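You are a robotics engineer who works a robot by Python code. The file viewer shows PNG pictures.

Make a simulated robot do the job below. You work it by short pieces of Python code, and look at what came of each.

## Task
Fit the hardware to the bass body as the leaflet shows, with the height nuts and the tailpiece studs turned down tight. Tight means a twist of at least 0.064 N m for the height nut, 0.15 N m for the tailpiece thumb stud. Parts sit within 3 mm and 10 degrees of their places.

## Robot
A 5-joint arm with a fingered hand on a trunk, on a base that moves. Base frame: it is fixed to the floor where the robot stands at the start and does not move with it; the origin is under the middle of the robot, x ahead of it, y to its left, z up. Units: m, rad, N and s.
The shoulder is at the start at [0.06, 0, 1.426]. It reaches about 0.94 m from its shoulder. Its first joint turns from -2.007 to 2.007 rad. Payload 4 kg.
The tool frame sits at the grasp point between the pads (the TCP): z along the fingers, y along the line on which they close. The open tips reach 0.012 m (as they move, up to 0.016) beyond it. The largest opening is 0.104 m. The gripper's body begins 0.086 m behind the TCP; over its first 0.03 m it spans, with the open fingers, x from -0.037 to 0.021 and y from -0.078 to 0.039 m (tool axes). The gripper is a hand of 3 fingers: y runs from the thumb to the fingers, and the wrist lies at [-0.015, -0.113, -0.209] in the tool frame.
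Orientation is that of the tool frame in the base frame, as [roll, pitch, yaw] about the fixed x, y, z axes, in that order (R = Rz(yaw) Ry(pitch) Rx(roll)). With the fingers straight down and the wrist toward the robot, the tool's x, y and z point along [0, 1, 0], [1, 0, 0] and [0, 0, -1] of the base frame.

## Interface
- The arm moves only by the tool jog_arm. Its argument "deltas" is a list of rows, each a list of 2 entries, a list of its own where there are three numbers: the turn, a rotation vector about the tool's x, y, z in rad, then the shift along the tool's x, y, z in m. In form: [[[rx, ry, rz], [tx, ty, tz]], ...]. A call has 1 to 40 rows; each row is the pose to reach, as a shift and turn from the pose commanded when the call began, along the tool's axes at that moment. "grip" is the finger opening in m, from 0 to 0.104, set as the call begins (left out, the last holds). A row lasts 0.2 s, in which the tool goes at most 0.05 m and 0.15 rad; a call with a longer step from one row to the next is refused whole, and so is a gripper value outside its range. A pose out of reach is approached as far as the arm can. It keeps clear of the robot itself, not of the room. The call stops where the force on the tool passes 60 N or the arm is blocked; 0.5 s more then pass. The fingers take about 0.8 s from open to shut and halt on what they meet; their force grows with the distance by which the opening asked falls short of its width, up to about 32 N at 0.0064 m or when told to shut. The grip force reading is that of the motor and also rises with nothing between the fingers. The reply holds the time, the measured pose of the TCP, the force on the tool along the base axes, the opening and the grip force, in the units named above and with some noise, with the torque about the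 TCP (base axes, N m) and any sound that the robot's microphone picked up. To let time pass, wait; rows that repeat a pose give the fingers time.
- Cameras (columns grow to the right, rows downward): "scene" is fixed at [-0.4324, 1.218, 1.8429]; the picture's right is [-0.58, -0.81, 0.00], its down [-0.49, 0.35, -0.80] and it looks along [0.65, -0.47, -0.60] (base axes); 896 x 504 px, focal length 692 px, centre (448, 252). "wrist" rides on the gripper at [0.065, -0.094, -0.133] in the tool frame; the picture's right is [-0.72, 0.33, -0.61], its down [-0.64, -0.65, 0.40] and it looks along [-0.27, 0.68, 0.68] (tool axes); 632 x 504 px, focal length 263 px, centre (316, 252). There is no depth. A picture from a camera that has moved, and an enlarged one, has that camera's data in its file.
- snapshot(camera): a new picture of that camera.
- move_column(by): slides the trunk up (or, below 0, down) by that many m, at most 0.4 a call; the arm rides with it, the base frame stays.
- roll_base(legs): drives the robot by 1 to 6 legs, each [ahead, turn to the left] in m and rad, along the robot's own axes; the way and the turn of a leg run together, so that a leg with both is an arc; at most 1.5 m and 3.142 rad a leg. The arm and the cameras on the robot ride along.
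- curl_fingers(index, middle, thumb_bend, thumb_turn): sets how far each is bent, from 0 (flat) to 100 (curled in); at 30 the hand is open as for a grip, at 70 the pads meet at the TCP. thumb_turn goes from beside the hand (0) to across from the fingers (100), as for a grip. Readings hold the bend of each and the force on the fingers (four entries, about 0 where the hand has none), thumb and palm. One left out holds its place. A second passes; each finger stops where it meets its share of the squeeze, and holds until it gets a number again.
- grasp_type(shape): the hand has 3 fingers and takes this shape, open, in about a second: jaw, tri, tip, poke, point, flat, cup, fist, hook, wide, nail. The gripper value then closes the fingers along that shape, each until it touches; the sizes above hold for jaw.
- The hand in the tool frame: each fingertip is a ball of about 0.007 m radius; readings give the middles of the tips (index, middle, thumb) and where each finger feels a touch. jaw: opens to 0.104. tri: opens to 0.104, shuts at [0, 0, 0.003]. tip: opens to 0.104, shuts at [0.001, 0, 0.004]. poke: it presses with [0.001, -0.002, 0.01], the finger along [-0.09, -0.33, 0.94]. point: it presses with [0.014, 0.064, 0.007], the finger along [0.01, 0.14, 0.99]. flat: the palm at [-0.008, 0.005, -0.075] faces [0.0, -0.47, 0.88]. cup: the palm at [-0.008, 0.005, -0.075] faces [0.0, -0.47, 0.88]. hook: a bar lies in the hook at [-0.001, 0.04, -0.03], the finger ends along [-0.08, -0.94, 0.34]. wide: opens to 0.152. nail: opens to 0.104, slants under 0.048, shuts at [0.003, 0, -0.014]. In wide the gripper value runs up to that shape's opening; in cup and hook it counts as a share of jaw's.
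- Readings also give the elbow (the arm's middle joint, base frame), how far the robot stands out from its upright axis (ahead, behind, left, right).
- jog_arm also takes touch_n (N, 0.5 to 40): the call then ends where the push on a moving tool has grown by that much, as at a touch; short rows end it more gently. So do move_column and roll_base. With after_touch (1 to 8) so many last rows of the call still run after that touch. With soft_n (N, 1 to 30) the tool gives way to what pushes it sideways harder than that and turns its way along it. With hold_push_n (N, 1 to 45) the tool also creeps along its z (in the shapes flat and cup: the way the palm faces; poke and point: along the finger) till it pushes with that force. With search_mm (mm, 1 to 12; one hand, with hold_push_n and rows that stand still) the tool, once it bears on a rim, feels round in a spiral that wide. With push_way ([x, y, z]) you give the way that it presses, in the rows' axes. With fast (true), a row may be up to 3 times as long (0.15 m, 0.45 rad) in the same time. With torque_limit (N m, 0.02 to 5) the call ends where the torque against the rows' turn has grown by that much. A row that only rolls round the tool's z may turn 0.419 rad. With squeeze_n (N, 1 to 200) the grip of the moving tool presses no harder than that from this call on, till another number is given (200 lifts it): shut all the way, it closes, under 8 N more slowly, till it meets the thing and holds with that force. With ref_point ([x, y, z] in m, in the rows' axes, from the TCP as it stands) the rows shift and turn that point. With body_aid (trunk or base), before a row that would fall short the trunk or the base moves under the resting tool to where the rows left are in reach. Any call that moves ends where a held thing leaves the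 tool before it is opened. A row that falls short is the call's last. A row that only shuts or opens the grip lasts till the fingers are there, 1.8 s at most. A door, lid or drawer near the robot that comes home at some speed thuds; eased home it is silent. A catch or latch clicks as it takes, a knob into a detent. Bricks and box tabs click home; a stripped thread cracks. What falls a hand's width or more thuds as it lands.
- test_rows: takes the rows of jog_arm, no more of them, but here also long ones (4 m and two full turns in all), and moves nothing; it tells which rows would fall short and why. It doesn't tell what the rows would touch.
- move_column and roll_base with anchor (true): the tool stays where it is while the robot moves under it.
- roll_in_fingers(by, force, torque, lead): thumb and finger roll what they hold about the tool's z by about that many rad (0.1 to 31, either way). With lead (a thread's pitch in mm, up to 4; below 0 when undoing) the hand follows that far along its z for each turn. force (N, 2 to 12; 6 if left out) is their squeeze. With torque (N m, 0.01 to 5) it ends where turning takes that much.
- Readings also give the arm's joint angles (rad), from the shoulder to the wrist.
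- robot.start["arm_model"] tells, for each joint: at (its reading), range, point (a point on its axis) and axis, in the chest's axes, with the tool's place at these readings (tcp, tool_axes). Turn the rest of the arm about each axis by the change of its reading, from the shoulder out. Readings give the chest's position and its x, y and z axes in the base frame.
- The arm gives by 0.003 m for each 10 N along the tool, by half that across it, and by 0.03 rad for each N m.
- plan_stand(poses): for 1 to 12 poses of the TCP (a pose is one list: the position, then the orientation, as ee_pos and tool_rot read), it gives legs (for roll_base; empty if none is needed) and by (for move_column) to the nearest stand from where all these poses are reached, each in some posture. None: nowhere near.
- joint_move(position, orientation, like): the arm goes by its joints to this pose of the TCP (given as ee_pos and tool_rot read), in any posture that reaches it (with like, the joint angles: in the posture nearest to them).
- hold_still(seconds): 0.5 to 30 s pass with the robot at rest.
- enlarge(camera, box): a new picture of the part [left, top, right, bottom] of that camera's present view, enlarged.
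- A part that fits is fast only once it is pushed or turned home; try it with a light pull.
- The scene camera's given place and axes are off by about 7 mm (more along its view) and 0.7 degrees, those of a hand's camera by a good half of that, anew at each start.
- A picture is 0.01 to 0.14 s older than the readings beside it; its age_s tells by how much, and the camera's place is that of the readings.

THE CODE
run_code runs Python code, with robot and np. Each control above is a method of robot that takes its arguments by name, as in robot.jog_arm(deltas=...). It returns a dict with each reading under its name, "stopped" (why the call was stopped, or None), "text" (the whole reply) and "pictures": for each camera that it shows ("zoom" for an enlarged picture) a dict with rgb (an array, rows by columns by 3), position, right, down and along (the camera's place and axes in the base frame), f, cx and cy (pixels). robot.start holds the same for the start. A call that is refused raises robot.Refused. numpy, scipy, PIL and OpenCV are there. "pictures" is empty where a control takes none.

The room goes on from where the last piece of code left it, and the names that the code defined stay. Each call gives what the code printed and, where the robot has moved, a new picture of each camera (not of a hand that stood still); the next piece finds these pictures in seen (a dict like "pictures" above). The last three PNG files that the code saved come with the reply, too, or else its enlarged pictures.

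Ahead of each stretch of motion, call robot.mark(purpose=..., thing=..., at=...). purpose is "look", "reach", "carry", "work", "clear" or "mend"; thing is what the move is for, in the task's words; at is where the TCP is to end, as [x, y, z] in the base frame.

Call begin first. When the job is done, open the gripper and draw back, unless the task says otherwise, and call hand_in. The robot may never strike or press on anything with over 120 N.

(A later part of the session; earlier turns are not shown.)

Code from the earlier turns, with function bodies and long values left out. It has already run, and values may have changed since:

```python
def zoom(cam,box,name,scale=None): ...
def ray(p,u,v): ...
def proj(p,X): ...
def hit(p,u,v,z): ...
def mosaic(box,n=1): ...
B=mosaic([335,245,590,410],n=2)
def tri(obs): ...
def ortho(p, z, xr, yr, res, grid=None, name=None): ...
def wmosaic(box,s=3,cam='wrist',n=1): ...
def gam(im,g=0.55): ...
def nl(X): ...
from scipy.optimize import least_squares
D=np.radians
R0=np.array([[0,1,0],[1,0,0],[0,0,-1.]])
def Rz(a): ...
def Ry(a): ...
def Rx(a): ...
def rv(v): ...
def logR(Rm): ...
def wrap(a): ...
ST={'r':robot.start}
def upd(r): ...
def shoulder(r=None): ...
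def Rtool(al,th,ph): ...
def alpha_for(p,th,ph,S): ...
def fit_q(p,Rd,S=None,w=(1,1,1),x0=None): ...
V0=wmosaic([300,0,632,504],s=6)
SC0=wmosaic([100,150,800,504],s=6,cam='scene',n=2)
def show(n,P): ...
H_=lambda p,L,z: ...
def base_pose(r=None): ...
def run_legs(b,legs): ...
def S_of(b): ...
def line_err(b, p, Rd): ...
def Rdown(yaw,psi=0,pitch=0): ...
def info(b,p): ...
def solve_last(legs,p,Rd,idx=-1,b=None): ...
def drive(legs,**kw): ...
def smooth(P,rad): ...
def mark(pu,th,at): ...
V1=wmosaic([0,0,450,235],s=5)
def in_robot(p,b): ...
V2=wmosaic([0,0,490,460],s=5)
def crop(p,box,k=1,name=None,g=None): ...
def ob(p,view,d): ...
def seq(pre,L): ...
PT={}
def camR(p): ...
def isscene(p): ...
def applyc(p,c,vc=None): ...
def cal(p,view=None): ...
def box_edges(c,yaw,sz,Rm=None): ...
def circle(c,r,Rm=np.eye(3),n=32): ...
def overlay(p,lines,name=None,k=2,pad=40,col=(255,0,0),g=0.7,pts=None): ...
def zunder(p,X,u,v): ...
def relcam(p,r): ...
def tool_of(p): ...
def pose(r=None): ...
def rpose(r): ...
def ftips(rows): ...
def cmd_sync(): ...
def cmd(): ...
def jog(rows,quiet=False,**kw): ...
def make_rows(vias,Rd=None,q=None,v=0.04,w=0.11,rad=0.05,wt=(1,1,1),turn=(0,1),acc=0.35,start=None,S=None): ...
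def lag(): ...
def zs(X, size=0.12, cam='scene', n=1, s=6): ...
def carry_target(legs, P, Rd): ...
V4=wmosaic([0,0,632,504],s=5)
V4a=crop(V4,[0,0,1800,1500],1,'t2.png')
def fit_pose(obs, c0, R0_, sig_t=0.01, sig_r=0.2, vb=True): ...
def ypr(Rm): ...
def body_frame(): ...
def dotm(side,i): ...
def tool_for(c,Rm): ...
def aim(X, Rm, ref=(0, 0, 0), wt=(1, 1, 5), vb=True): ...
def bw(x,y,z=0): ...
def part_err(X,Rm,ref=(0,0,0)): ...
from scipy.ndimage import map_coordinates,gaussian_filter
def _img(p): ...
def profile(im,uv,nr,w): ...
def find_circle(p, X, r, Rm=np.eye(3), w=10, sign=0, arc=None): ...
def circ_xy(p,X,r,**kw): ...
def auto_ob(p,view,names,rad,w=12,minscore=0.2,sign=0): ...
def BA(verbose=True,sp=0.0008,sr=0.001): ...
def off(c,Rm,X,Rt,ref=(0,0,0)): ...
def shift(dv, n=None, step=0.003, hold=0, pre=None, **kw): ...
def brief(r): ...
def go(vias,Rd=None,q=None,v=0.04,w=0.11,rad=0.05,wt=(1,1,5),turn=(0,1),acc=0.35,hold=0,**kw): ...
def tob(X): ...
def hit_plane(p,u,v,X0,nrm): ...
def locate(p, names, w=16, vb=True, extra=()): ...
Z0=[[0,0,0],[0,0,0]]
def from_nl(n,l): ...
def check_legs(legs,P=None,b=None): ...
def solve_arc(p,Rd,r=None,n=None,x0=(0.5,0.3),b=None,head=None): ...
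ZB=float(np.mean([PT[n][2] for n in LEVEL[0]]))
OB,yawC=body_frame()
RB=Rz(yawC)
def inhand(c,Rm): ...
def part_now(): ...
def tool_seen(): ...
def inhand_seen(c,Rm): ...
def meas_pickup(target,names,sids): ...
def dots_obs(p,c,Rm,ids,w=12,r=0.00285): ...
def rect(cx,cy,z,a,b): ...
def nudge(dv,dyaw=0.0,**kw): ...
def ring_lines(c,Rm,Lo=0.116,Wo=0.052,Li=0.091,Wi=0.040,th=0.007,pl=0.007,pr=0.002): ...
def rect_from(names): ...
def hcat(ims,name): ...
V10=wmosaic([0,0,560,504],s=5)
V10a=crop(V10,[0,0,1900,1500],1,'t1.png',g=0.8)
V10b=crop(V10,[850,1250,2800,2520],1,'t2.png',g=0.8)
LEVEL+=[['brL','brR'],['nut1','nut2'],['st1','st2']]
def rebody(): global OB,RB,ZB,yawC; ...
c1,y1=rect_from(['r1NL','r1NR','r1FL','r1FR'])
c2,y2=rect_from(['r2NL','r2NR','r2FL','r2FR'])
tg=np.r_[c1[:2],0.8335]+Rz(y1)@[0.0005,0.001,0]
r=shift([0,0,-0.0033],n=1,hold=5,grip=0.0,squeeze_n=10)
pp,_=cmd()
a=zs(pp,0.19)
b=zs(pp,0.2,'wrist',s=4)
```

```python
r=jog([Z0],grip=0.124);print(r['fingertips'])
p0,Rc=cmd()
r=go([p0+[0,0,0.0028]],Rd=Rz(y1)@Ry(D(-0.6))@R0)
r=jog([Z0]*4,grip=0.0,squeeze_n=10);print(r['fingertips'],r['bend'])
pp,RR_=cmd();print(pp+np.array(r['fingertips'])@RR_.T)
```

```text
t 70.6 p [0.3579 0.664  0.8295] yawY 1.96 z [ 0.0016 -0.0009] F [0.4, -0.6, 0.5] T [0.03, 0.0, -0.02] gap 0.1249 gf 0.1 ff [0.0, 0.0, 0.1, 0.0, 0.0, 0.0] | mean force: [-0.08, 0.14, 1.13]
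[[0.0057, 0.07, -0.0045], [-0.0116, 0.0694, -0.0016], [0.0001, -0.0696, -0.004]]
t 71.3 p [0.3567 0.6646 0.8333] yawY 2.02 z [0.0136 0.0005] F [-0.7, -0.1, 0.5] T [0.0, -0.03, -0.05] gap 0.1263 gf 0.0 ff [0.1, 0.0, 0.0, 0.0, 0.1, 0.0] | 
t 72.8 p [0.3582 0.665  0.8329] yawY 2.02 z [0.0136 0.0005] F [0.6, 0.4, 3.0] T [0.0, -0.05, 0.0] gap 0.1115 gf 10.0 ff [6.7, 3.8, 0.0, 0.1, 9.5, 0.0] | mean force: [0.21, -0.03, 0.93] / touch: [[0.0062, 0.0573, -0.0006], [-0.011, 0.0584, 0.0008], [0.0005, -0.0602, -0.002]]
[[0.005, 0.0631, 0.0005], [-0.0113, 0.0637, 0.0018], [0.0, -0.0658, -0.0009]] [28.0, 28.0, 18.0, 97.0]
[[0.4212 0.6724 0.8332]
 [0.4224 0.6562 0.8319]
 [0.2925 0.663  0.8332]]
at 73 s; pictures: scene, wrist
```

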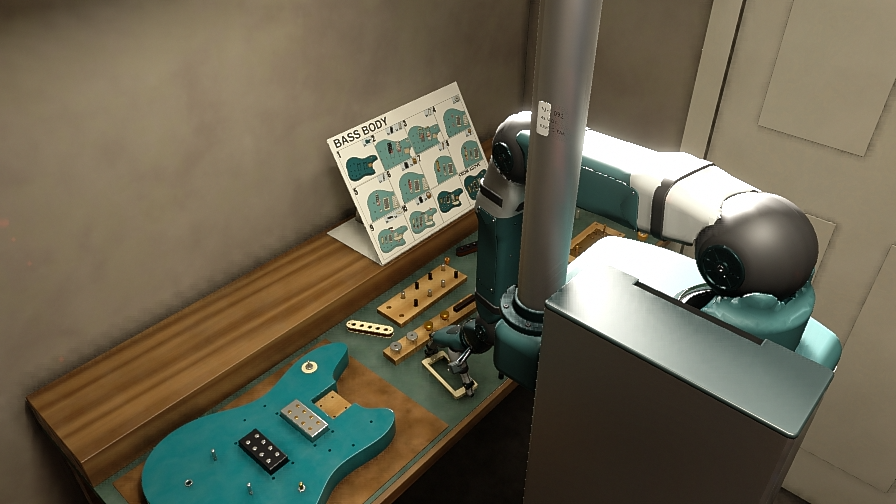

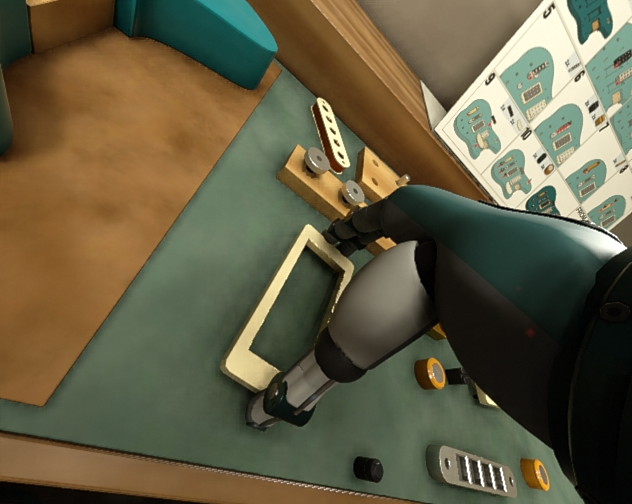

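```python
ST['ih']=(RR_.T@(c1-pp),RR_.T@Rz(y1))
Rh=RB@ST['ih'][1].T;Ph=bw(0,0,50)
legs=solve_last([[-0.3,0]],Ph,Rh)
Pc,Rc=carry_target(legs,Ph,Rh);check_legs(legs,Pc)
mark('carry','pickup ring',bw(0,0,7))
p0,_=cmd()
r=go([p0+[0,0,0.07],Pc],Rd=Rc,v=0.03,rad=0.05,acc=0.25)
assert not r['stopped'] and r['finger_gap']>0.105
legs=solve_last(legs,Ph,Rh);r=drive(legs);print(line_err(base_pose(),Ph,Rh))
pose();Vx=wmosaic([40,150,420,470],s=5);vx=locate(Vx,['buF','buN','hB_NL','hB_NR','hN_NL','hN_NR','pg1'])
Sx=zs(bw(0,0,30),0.2,n=2);sx=cal(Sx)
c,Rm=part_now()
def ring_lines(c,Rm,Lo=0.118,Wo=0.054,Li=0.091,Wi=0.040,th=0.007,pl=0.007,pr=0.002):
    def rc(a,b,z): return np.array([[i*a/2,j*b/2,z] for i,j in((1,1),(1,-1),(-1,-1),(-1,1),(1,1))])@Rm.T+c
    E=[rc(Lo,Wo,0),rc(Lo,Wo,-th),rc(Li,Wi,0),rc(Li,Wi,-th)]
    for i in(1,-1):
        for j in(1,-1): E.append(circle(c+Rm@[i*0.053,j*0.02,-th-pl],pr,Rm,12))
    return E
hcat([overlay(vx,ring_lines(c,Rm),k=1),overlay(sx,ring_lines(c,Rm),k=2.2)],'t1.png')
```

```text
legs [[-0.267, 0.0]] err [0.]
base nl [0.0203 0.9754] head -90.4 r 0.584 q1 91.8
  clear {'legL': 0.157, 'legR': 0.703, 'wall': 0.748, 'edge': 0.26, 'stool': 0.307}
  hand nl [[0.6, 0.66], [0.6, 0.73], [0.6, 0.8], [0.6, 0.86], [0.6, 0.93]]
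t 75.2 p [0.4244 0.7874 0.9145] yawY 13.82 z [0.0088 0.0042] F [0.0, -0.1, -0.5] T [-0.01, -0.06, 0.0] gap 0.1124 gf 9.8 ff [7.1, 4.9, 0.0, 0.0, 12.1, 0.1] | touch: [[0.0062, 0.0586, 0.0004], [-0.0116, 0.0586, 0.0021], [-0.0001, -0.0589, -0.0015]]
legs [[-0.267, 0.0]] err [-0.]
base nl [0.0206 0.9754] head -90.4 r 0.583 q1 91.8
t 77.2 p [0.3621 1.0472 0.9152] yawY 13.76 z [0.0088 0.0042] F [-0.2, 0.3, -0.6] T [-0.01, -0.01, -0.03] gap 0.1127 gf 9.8 ff [8.0, 4.7, 0.0, 0.0, 12.8, 0.0] | touch: [[0.0058, 0.0595, 0.0003], [-0.0107, 0.0586, 0.0019], [-0.0003, -0.0588, -0.0012]]
  base [-0.2155  0.9481 -1.3351] [0.0191 0.9721] -90.42772228370885
0.0033323661162767554
  miss hB_NR
  miss pg1
  locate [ 0.01  0.32  0.26 -1.22  0.1   0.72] res [-0.2  0.6 -0.2  0.  -0.1 -0.6  0.  -0.1  0.6  0.1]
at 77 s; pictures: scene, wrist, t1.png
```

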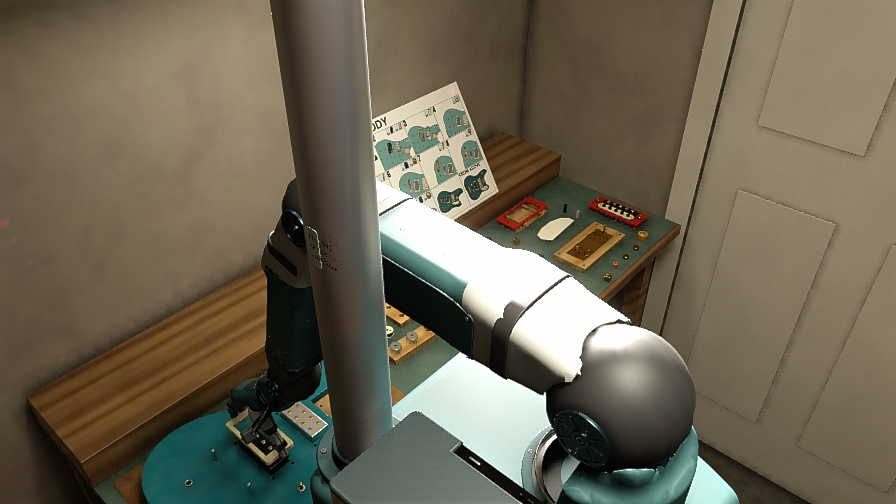

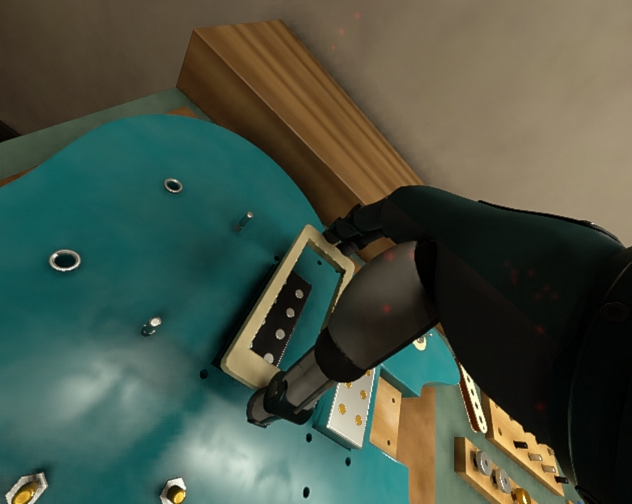

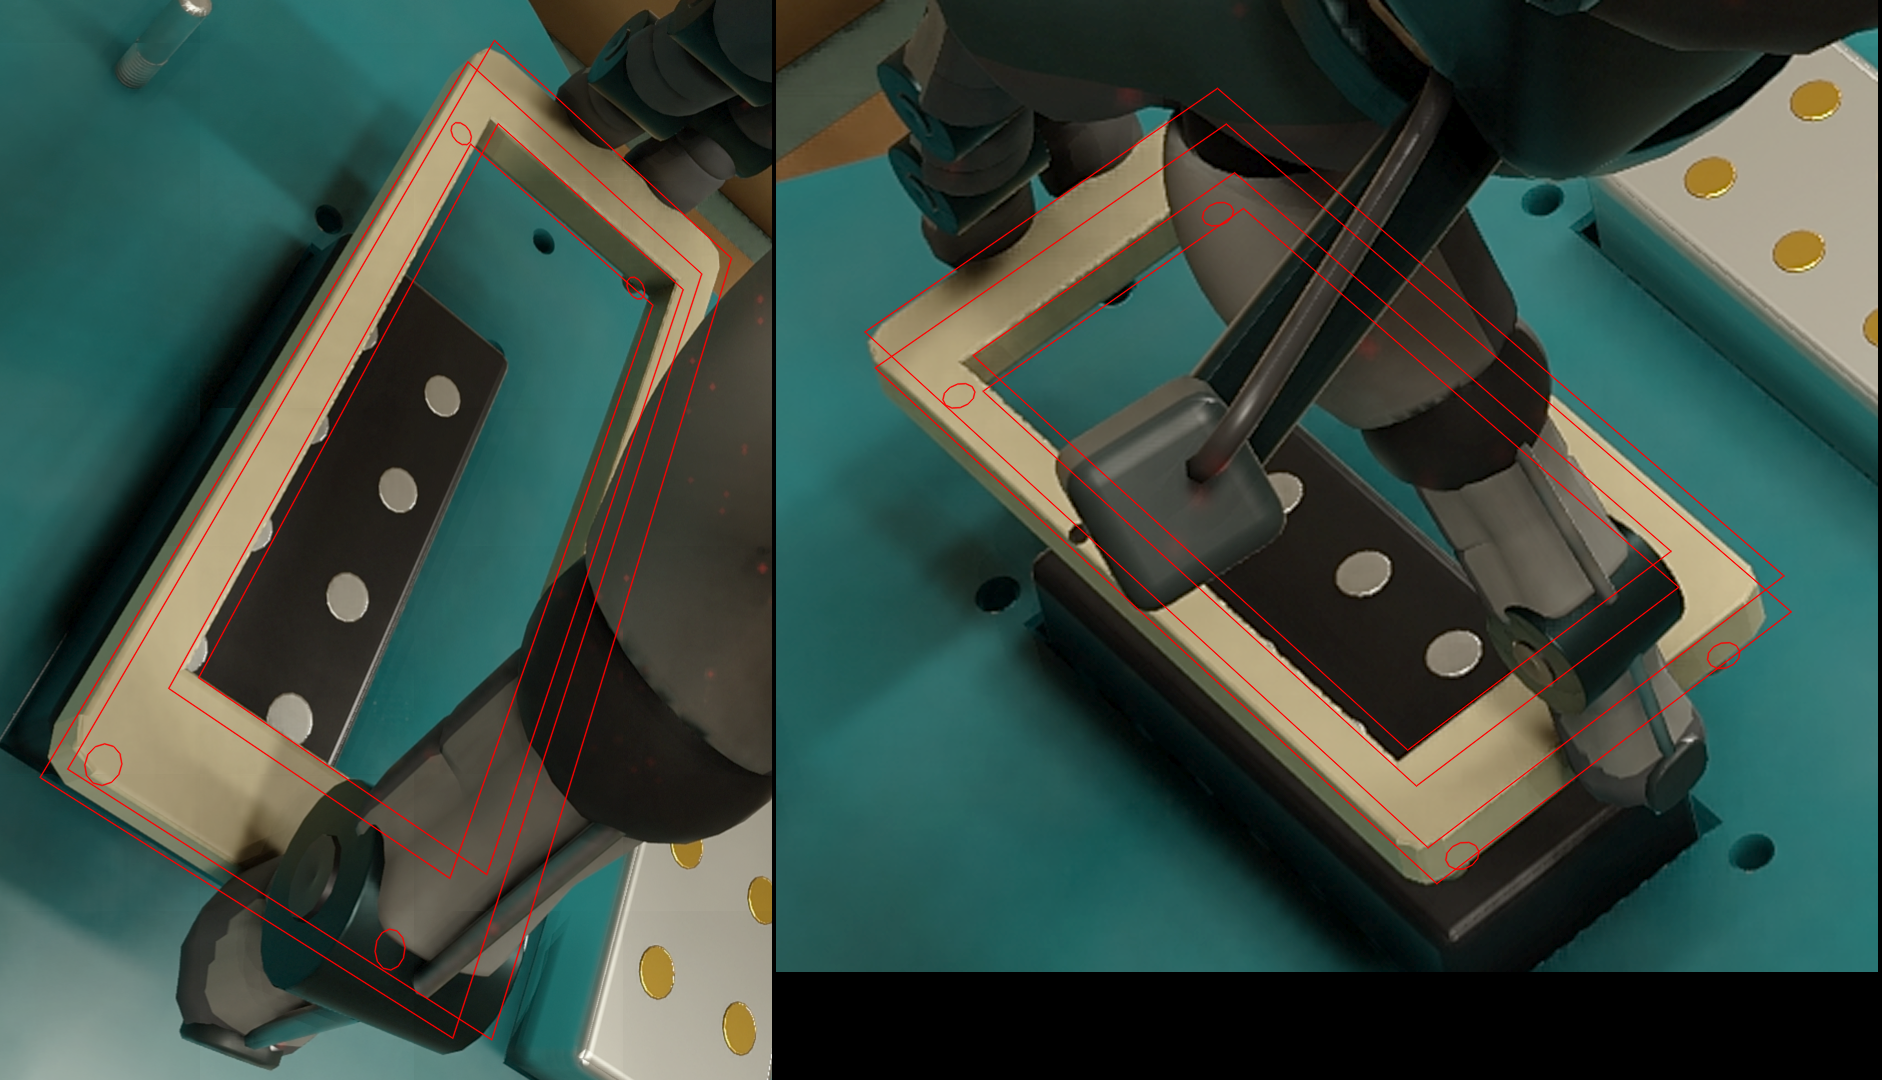

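```python
def frame_edges(Lo,Wo,Li,Wi,th,cut=0.005):
    E=[];ex,ey,ez=np.eye(3)
    for z,nz in((0,ez),(-th,-ez)):
        for s in(1,-1):
            E.append(([s*Lo/2,-Wo/2+cut,z],[s*Lo/2,Wo/2-cut,z],s*ex,nz));E.append(([-Lo/2+cut,s*Wo/2,z],[Lo/2-cut,s*Wo/2,z],s*ey,nz))
            if Li:
                E.append(([s*Li/2,-Wi/2+cut,z],[s*Li/2,Wi/2-cut,z],-s*ex,nz));E.append(([-Li/2+cut,s*Wi/2,z],[Li/2-cut,s*Wi/2,z],-s*ey,nz))
    return E
def edge_pts(p,E,c,Rm,b,sel=None,N=24):
    o=np.array(p['position']);out=[];nrm=[];keep=[]
    t=np.linspace(0,1,N)[:,None]
    for k,(a_,b_,n1,n2) in enumerate(E):
        n1=Rm@n1;n2=Rm@n2;P=c+(np.array(a_)*(1-t)+np.array(b_)*t)@Rm.T-b*(n1+n2)/(1+n1@n2)
        v=P-o;v/=np.linalg.norm(v,axis=1)[:,None]
        if sel is None:
            d1,d2=v[N//2]@n1,v[N//2]@n2
            if d1*d2>0 or min(abs(d1),abs(d2))<0.04: continue
        elif k not in sel: continue
        tg=Rm@(np.array(b_)-np.array(a_));m=np.cross(v,tg);m/=np.linalg.norm(m,axis=1)[:,None];m*=np.sign(m@(n1+n2))[:,None]
        uv=proj(p,P+b*m);tt=proj(p,P+b*m+1e-4*tg)-uv;nn=np.stack([tt[:,1],-tt[:,0]],1);nn/=np.linalg.norm(nn,axis=1)[:,None]
        nn*=np.sign(((proj(p,P+(b+1e-4)*m)-uv)*nn).sum(1))[:,None]
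        out.append(uv);nrm.append(nn);keep.append(k)
    return np.vstack(out),np.vstack(nrm),keep
def edge_fit(items,x0,sig,ws=(14,7,4,3),sign=0,vb=True,thr=0.012):
    # items: (picture, fn) with fn(x)->(E,c,Rm,b)
    x=np.array(x0,float);x0=x.copy();ims=[gaussian_filter((p['rgb']/255.)**0.7,(0.8,0.8,0)) for p,_ in items]
    for w in ws:
        M=[]
        for (p,fn),im in zip(items,ims):
            uv,nn,sel=edge_pts(p,*fn(x));t,G,Gs=profile(im,uv,nn,w)
            if sign: G=np.maximum(0,sign*Gs)/1.7
            i=G.argmax(1);g=G[np.arange(len(i)),i];ii=np.clip(i,1,len(t)-2);ar=np.arange(len(i))
            a,b,c=G[ar,ii-1],G[ar,ii],G[ar,ii+1];d=t[ii]+0.5*np.clip(0.5*(a-c)/np.minimum(a-2*b+c,-1e-9),-1,1)
            ok=(g>thr)&(i>0)&(i<len(t)-1)&(uv[:,0]>3)&(uv[:,1]>3)&(uv[:,0]<im.shape[1]-3)&(uv[:,1]<im.shape[0]-3)
            M.append((uv+nn*d[:,None],nn,ok,sel))
        def res(y):
            o=[(((edge_pts(p,*fn(y),sel=m[3])[0]-m[0])*m[1]).sum(1))[m[2]] for (p,fn),m in zip(items,M)]
            return np.r_[np.concatenate(o),(y-x0)/sig]
        s=least_squares(res,x,x_scale=0.001,loss='cauchy',f_scale=max(0.7,w/5));x=s.x
    e=s.fun[:-len(x)]
    if vb: print('edge fit n',len(e),'inl',int((abs(e)<1).sum()),'med',round(float(np.median(abs(e))),2),'sd',np.round(1000*np.sqrt(np.diag(np.linalg.inv(s.jac.T@s.jac))),2))
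    ST['edgeM']=M
    return x
def near(p,X,size):
    u,v=proj(p,X);h=size*p['f']/((np.asarray(X)-p['position'])@p['along']);return crop(p,[u-h,v-h,u+h,v+h])
def mk(k): return lambda x:(frame_edges(*x[:5]),x[6+4*k:9+4*k],Rz(x[9+4*k]),x[5])
its=[(near(cal(SC0),c1,.09),mk(0)),(near(cal(V10,'V10'),c1,.11),mk(0)),(near(cal(V0,'V0'),c1,.11),mk(0)),(near(cal(SC0),c2,.09),mk(1)),(near(cal(V10,'V10'),c2,.1),mk(1)),(near(cal(V1,'V1'),c2,.12),mk(1)),(near(cal(V2,'V2'),c2,.14),mk(1)),(near(cal(V4,'V4'),c2,.14),mk(1))]
x=edge_fit(its,np.r_[0.118,0.054,0.091,0.04,0.007,0.0005,c1,y1,c2,y2],np.r_[[0.003]*5,0.001,[0.002]*3,0.03,[0.002]*3,0.03],ws=(8,4,3),sign=-1)
print(x[:6]*1000,x[6:9],np.degrees(x[9]),x[10:13],np.degrees(x[13]))
RD=x[:6].copy();c2=x[10:13];y2=x[13]
def fit_rigid(pics,E,b,c,Rm,st=0.003,sr=0.05,**kw):
    fn=lambda x:(E,c+x[:3],rv(x[3:])@Rm,b)
    x=edge_fit([(p,fn) for p in pics],np.zeros(6),np.r_[[st]*3,[sr]*3] if np.isscalar(st) else np.r_[st,sr],**kw);return c+x[:3],rv(x[3:])@Rm
c,Rm=part_now()
c,Rm=fit_rigid([near(vx,c,0.12),sx],frame_edges(*RD[:5]),RD[5],c,Rm,sign=-1);off(c,Rm,bw(0,0),RB);inhand_seen(c,Rm)
hcat([overlay(vx,ring_lines(c,Rm),k=1),overlay(sx,ring_lines(c,Rm),k=2.2)],'t1.png')
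```

```text
edge fit n 1376 inl 1325 med 0.3 sd [0.05 0.05 0.05 0.05 0.15 0.15 0.03 0.02 0.07 0.67 0.02 0.01 0.07 0.45]
[118.0071  54.0539  91.6799  39.669    8.2878   1.1987] [0.3579 0.6642 0.8342] 1.861842544418782 [0.4535 0.3964 0.834 ] -69.04375249048964
edge fit n 188 inl 129 med 0.5 sd [0.08 0.03 0.14 4.27 2.07 0.93]
off mm (body axes) [ 1.41 -0.96 51.04] deg [-0.06 -0.63 -0.1 ]
in hand (seen) mm [ 0.56  0.77 -0.48] [-0.07 -0.29  0.01] lag mm [-0.32 -0.25  0.07]
at 77 s; pictures: t1.png
```

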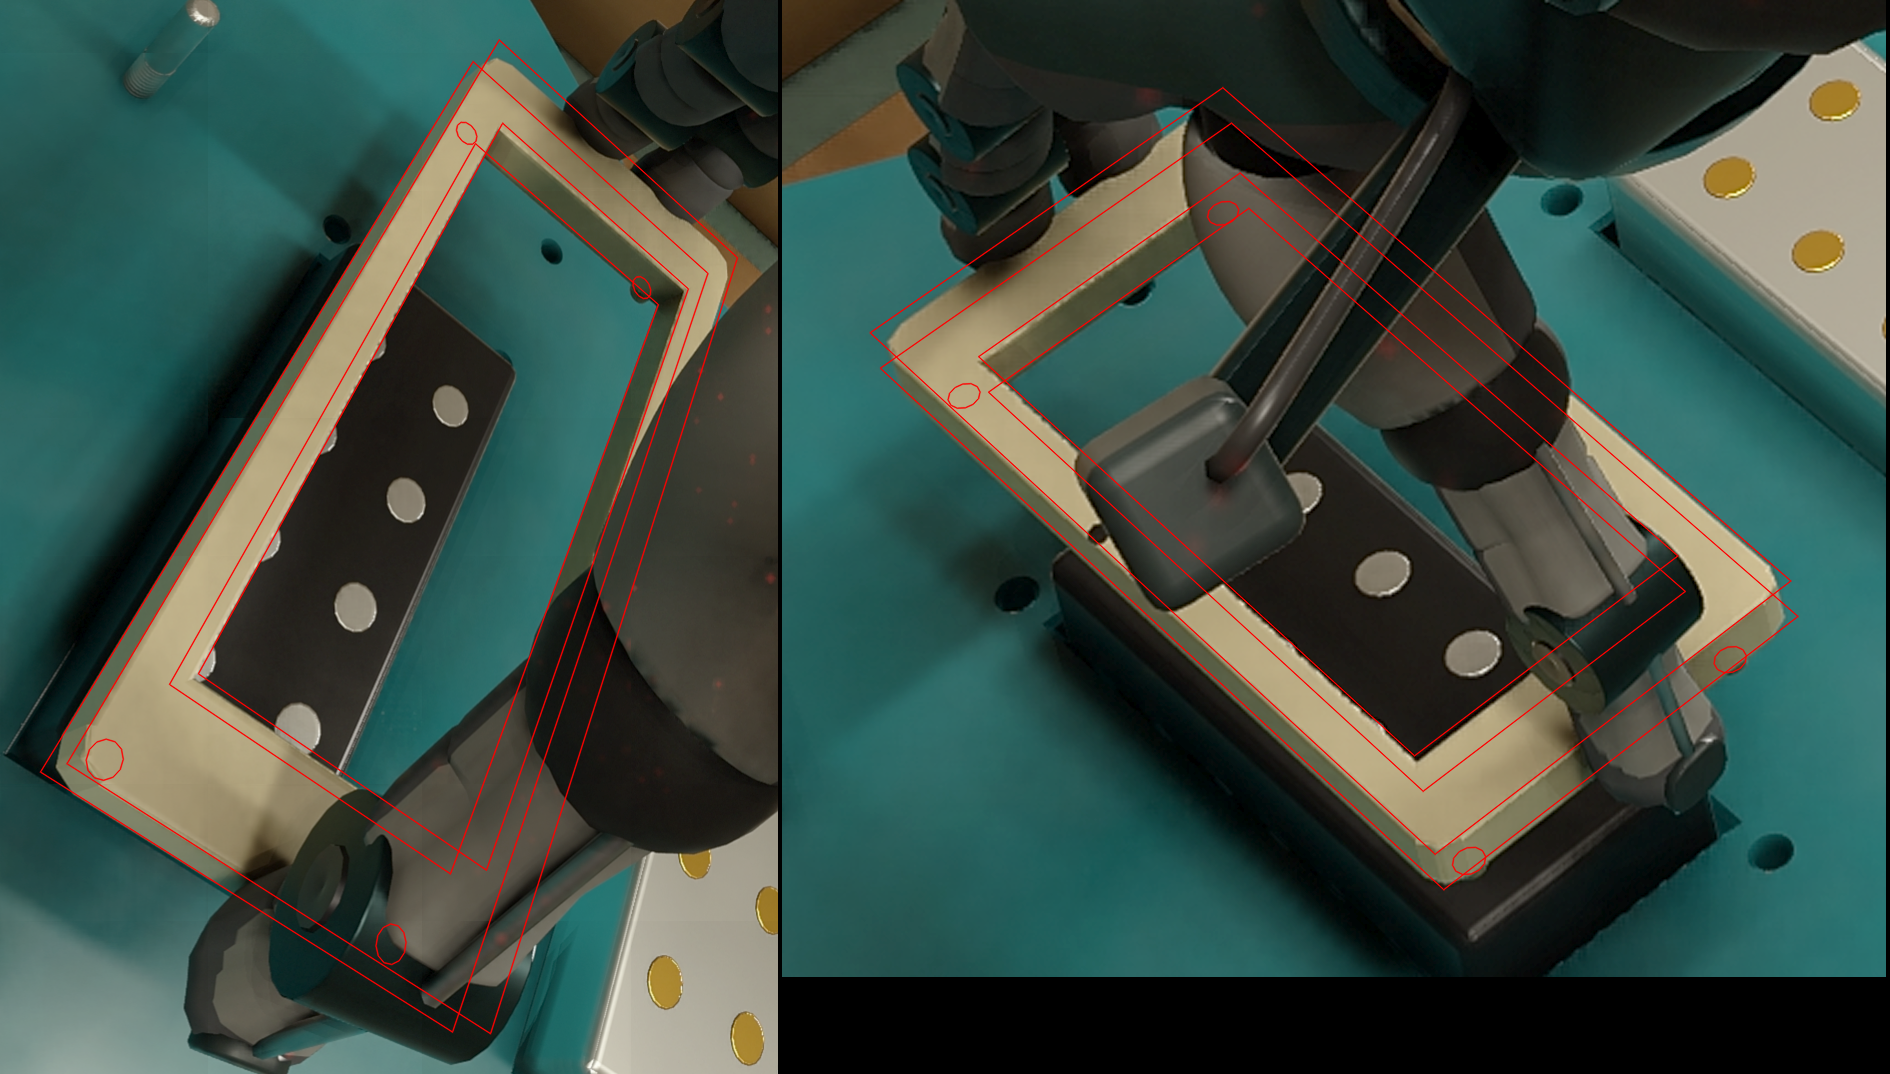

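```python
ref=[0,0,-0.015]
ST['ih']=(ST['ih'][0]+[0,-0.0003,-0.0003],ST['ih'][1])
p,q=aim(bw(0,0,9),RB,ref)
r=go([p+[0,0,0.012],p],q=q,v=0.015,rad=0.01)
def meas_ring(target,names):
    pose();Vx=wmosaic([40,130,420,470],s=5);vx=locate(Vx,names)
    c,Rm=part_now();Sx=zs(c,0.2,n=2);sx=cal(Sx)
    c,Rm=fit_rigid([near(vx,c,0.12),sx],frame_edges(*RD[:5]),RD[5],c,Rm,sign=-1);e=off(c,Rm,target,RB,ref);inhand_seen(c,Rm)
    hcat([overlay(vx,ring_lines(c,Rm,th=0.008),k=1),overlay(sx,ring_lines(c,Rm,th=0.008),k=2.2)],'t1.png');return c,Rm,e
c,Rm,e=meas_ring(bw(0,0),['buF','buN','hB_NL','hN_NL','hN_NR','pg1'])
```

```text
aim [0.3615 1.0471 0.8874] resid deg [-0.12 -0.03 -0.  ]
t 78.3 p [0.3607 1.0478 0.888 ] yawY 13.88 z [-0.0027  0.0045] F [-0.5, -0.2, -0.6] T [-0.01, 0.0, -0.01] gap 0.1127 gf 9.6 ff [8.0, 4.7, 0.0, 0.1, 12.7, 0.0] | touch: [[0.0053, 0.0593, -0.0001], [-0.011, 0.0595, 0.0011], [0.0003, -0.0586, -0.0003]]
  miss hB_NL
  miss pg1
  locate [-0.39  0.03  0.24 -0.02  0.02 -0.7 ] res [ 0.  -0.1  0.1 -0.  -0.3 -0.5  0.2  0.6]
edge fit n 215 inl 182 med 0.53 sd [0.09 0.03 0.15 3.37 1.63 0.83]
off mm (body axes) [0.   0.78 9.43] deg [-0.39  0.67 -0.25]
in hand (seen) mm [ 0.47  0.76 -0.21] [ 0.48 -0.61  0.18] lag mm [-0.11  0.94  1.  ]
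at 78 s; pictures: scene, wrist, t1.png
```

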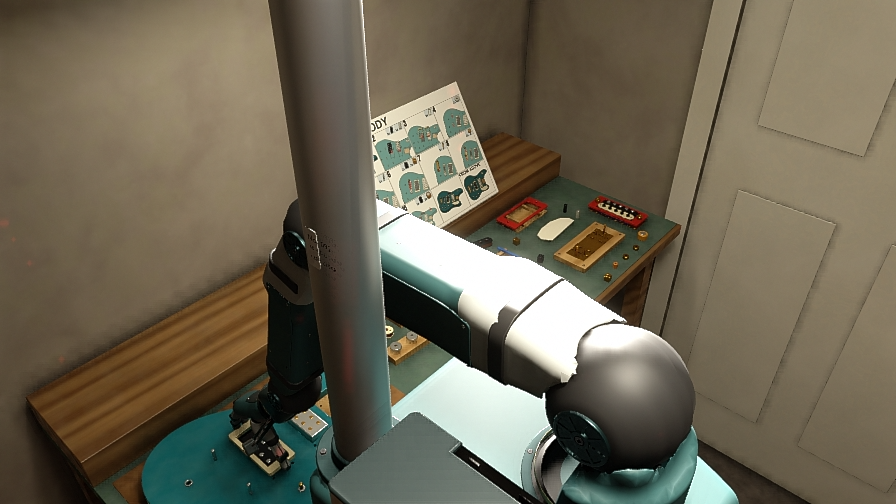

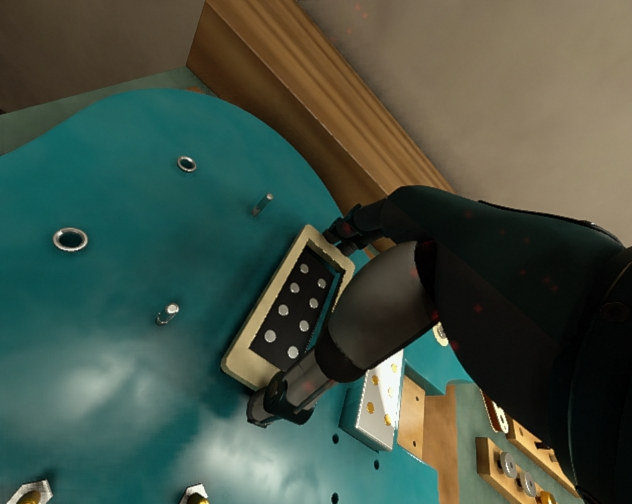

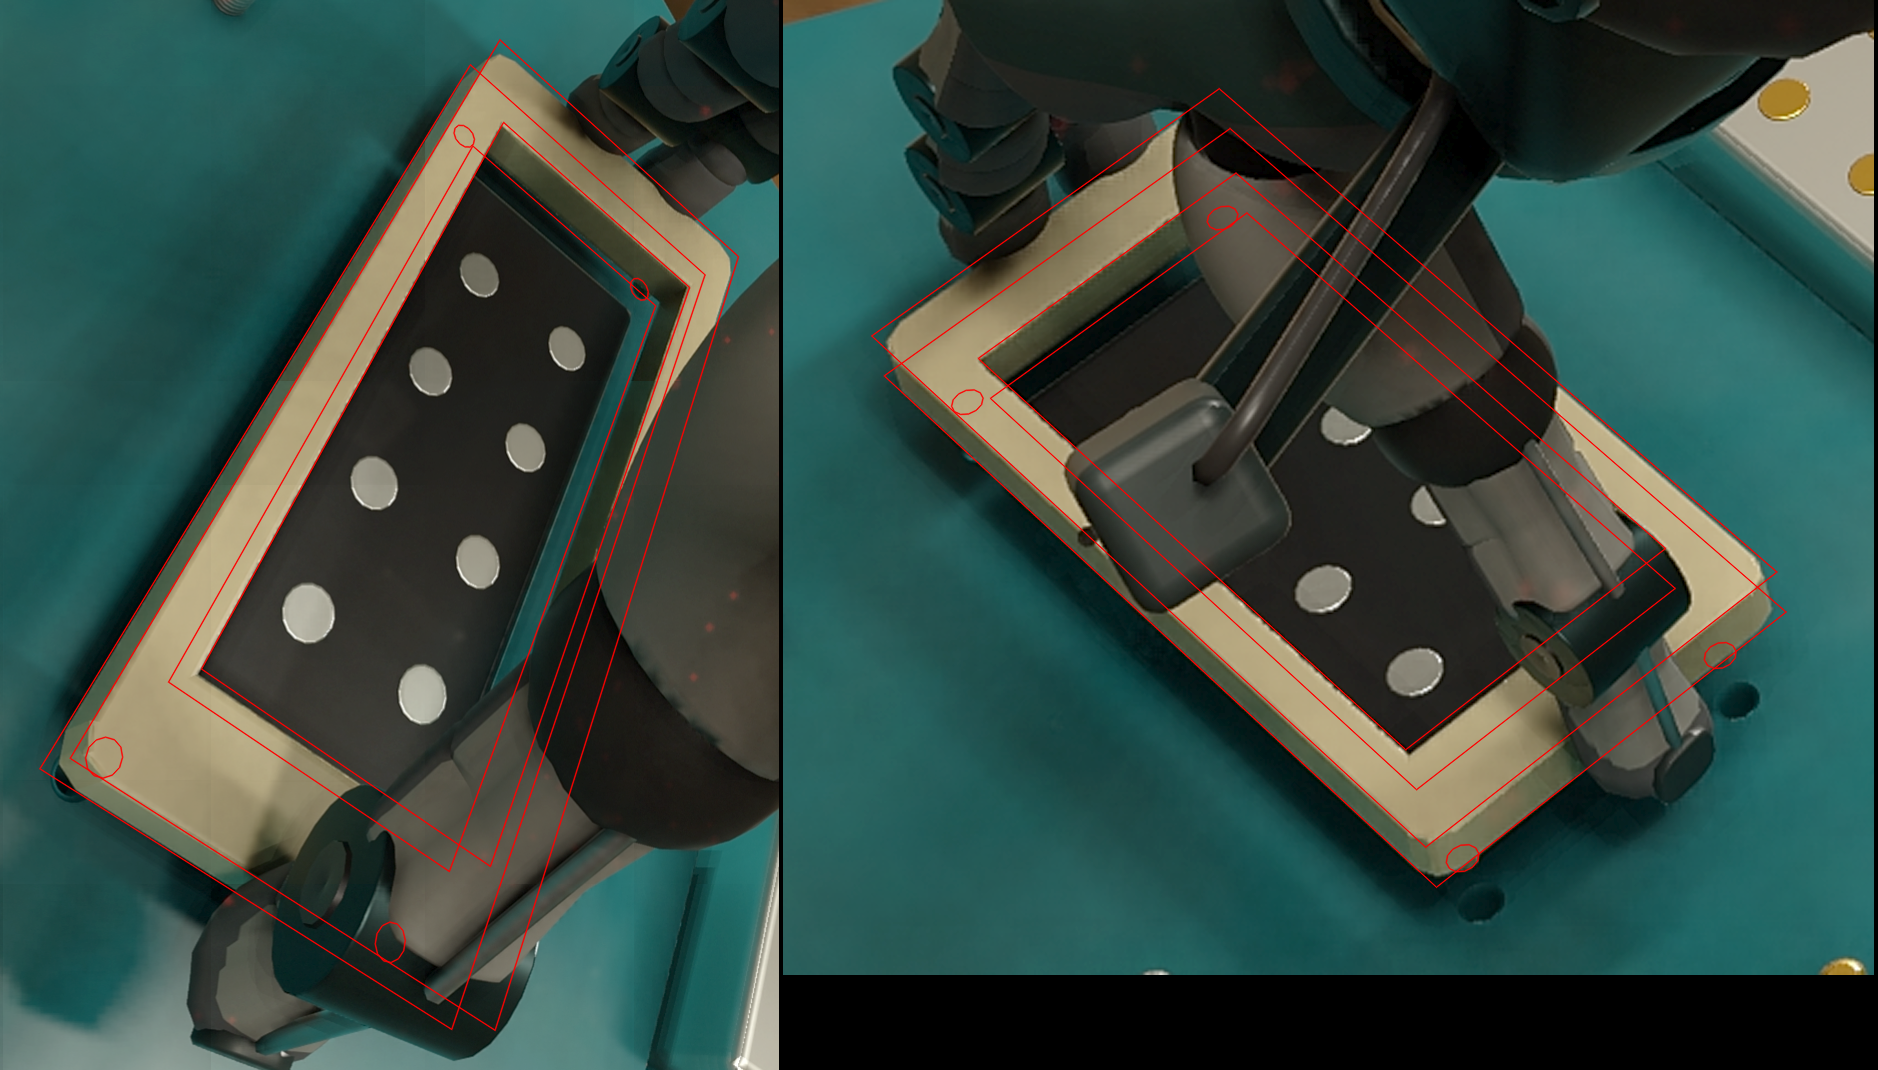

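```python
mark('work','pickup ring',bw(0,0,8))
z0=cmd()[0][2]
r=shift([0,0,-0.019],pre=RB@[0.0001,-0.0007,0],step=0.002,touch_n=3);print('down',(z0-cmd()[0][2])*1000)
c,Rm,e=meas_ring(bw(0,0),['buF','buN','hN_NL','hN_NR','pg1'])
```

```text
t 79.5 p [0.3612 1.0474 0.8859] yawY 13.59 z [-0.002   0.0016] F [1.0, 0.5, 0.0] T [0.02, -0.02, 0.03] gap 0.1128 gf 9.9 ff [7.8, 4.7, 0.1, 0.1, 12.7, 0.1] STOPPED: stopped in row 3: the force on the tool changed by as much as was asked; the commanded pose now lies on the row's line, as far along as the tool got | touch: [[0.0063, 0.0589, 0.0005], [-0.0111, 0.0588, 0.0021], [-0.0003, -0.0586, -0.0008]] / stopped in row 3: the force on the tool changed by as much as was asked; the commanded pose now lies on the row's line, as far along as the tool got
down 2.2892417588249447
  miss pg1
  locate [ 0.38  0.66  0.31 -0.48 -0.19  0.81] res [-0.3 -0.1  0.1  0.2 -0.3 -0.7  0.6  0.4]
edge fit n 217 inl 162 med 0.61 sd [0.09 0.03 0.15 3.87 1.69 0.85]
off mm (body axes) [ 0.4  -0.09  7.  ] deg [-0.34  0.51 -0.27]
in hand (seen) mm [ 0.5   0.75 -0.18] [ 0.43 -0.58  0.19] lag mm [0.04 0.64 0.9 ]
at 80 s; pictures: scene, wrist, t1.png
```

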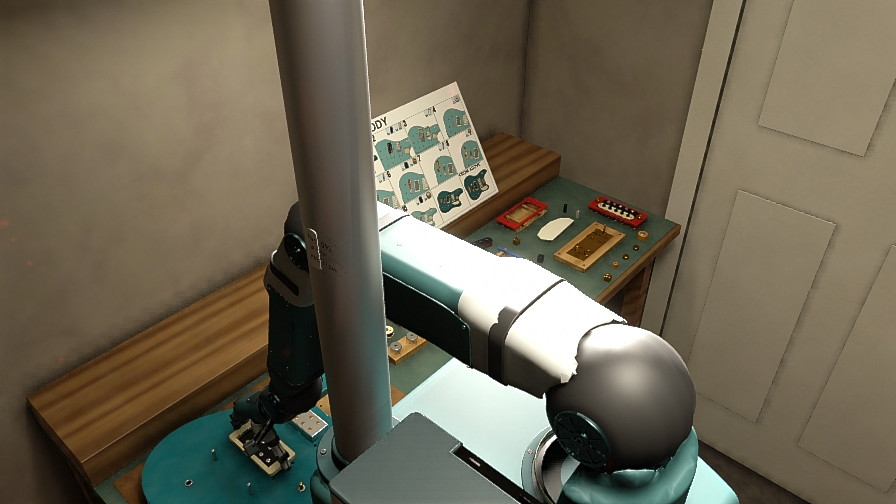

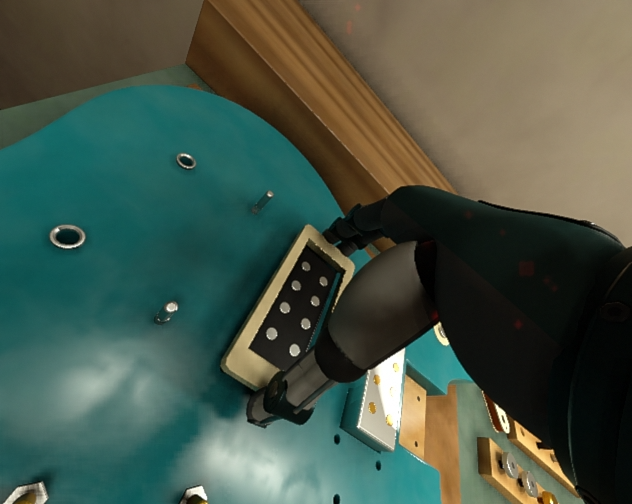

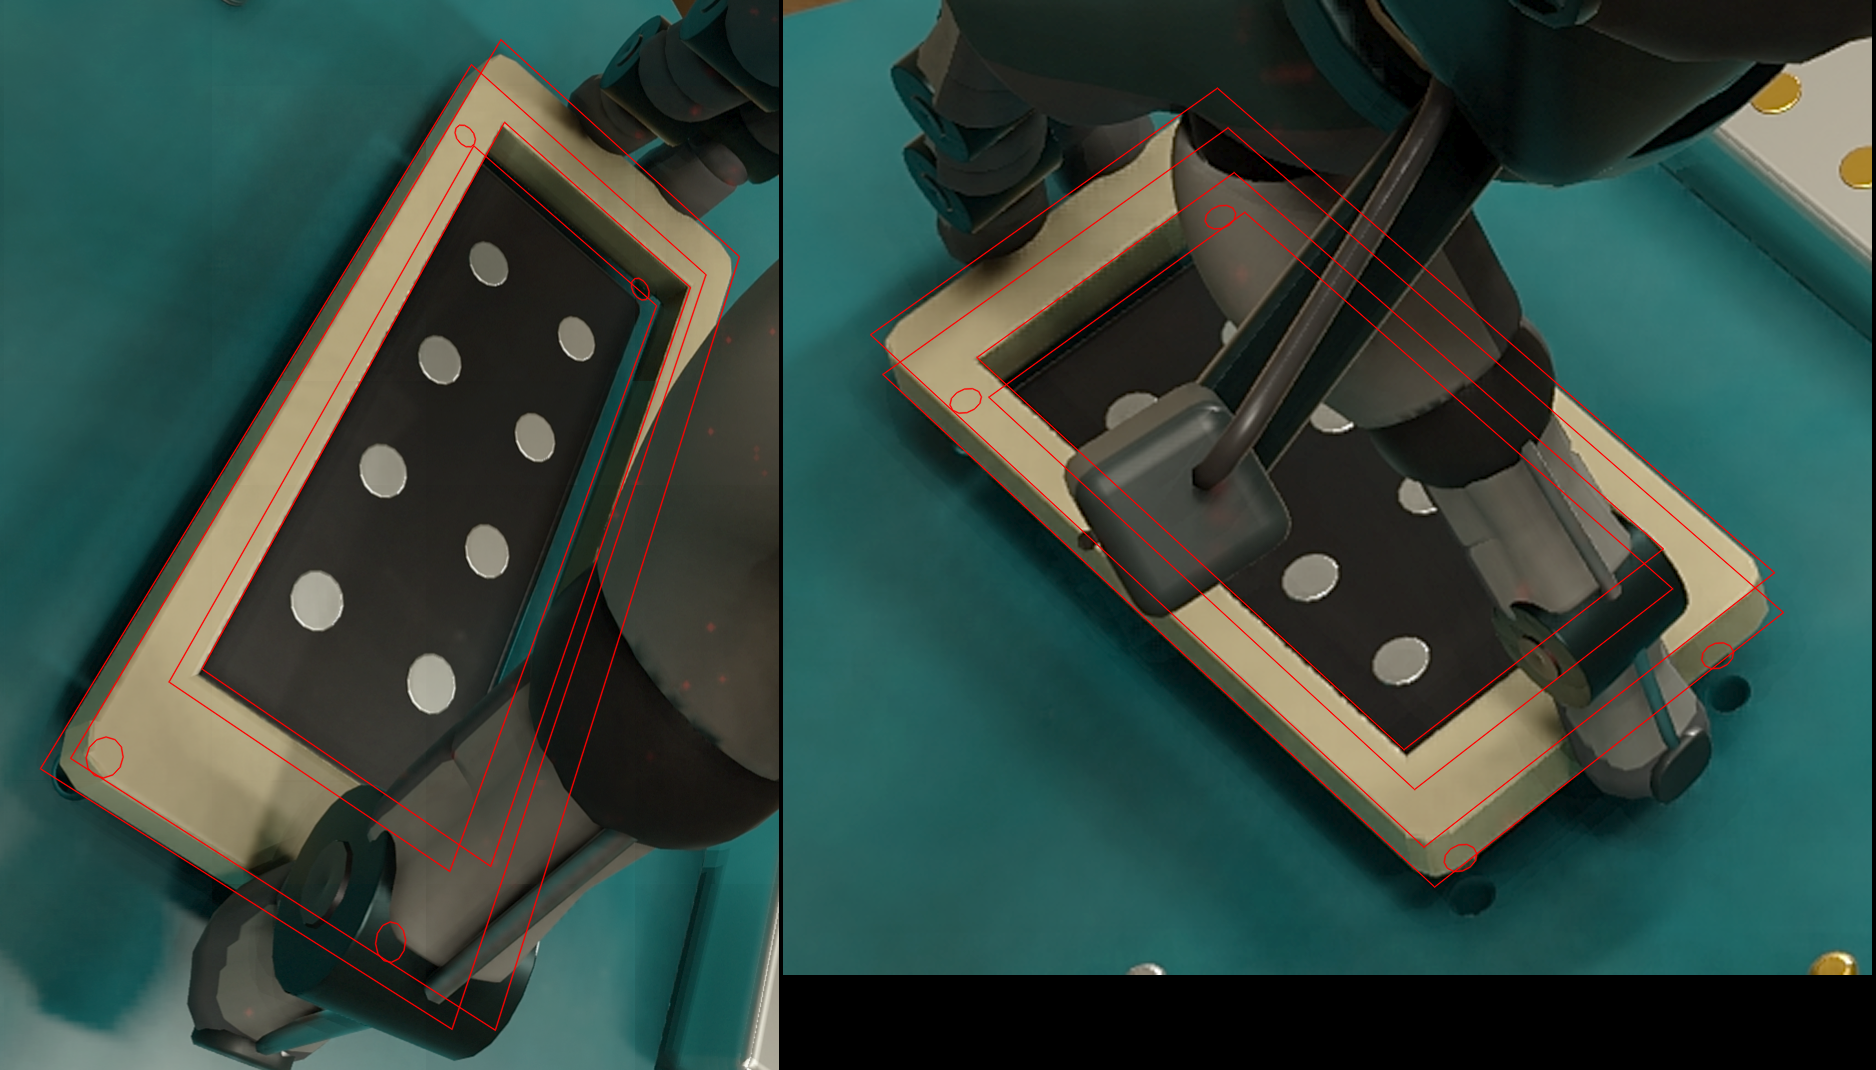

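```python
r=nudge(RB@[-0.0008,0.0005,0.0005],D(0.25))
z0=cmd()[0][2]
r=shift([0,0,-0.017],step=0.002,touch_n=3);print('down',(z0-cmd()[0][2])*1000)
c,Rm,e=meas_ring(bw(0,0),['buF','buN','hN_NL','hN_NR','pg1'])
```

```text
t 80.0 p [0.3609 1.0476 0.8858] yawY 13.59 z [-0.002   0.0016] F [-0.3, 0.0, -0.3] T [0.02, 0.04, 0.02] gap 0.1126 gf 10.0 ff [7.8, 4.5, 0.0, 0.1, 12.3, 0.0] | touch: [[0.0069, 0.0587, -0.0003], [-0.0104, 0.0588, 0.0012], [0.0002, -0.0589, -0.0002]]
t 81.5 p [0.3613 1.0476 0.8807] yawY 13.88 z [-0.0015  0.0037] F [1.5, 1.8, -0.5] T [0.07, -0.06, 0.02] gap 0.1123 gf 9.6 ff [8.1, 4.4, 0.1, 0.0, 10.4, 0.1] STOPPED: stopped in row 5: the force on the tool changed by as much as was asked; the commanded pose now lies on the row's line, as far along as the tool got | touch: [[0.0062, 0.0578, -0.0011], [-0.0108, 0.0581, 0.0024], [-0.0002, -0.0597, -0.0008]] / stopped in row 5: the force on the tool changed by as much as was asked; the commanded pose now lies on the row's line, as far along as the tool got
down 5.54313795989525
  miss pg1
  locate [ 0.1   0.21 -0.33 -0.55 -0.08  1.13] res [-0.7 -0.2  0.3  0.3 -0.1 -0.7  0.3  0.5]
edge fit n 201 inl 172 med 0.53 sd [0.1  0.04 0.17 3.6  2.22 0.85]
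off mm (body axes) [-0.38  0.18  1.12] deg [-1.72  0.48 -0.05]
in hand (seen) mm [0.73 0.37 0.43] [ 0.51 -1.9  -0.04] lag mm [0.8  0.33 0.65]
at 82 s; pictures: scene, wrist, t1.png
```

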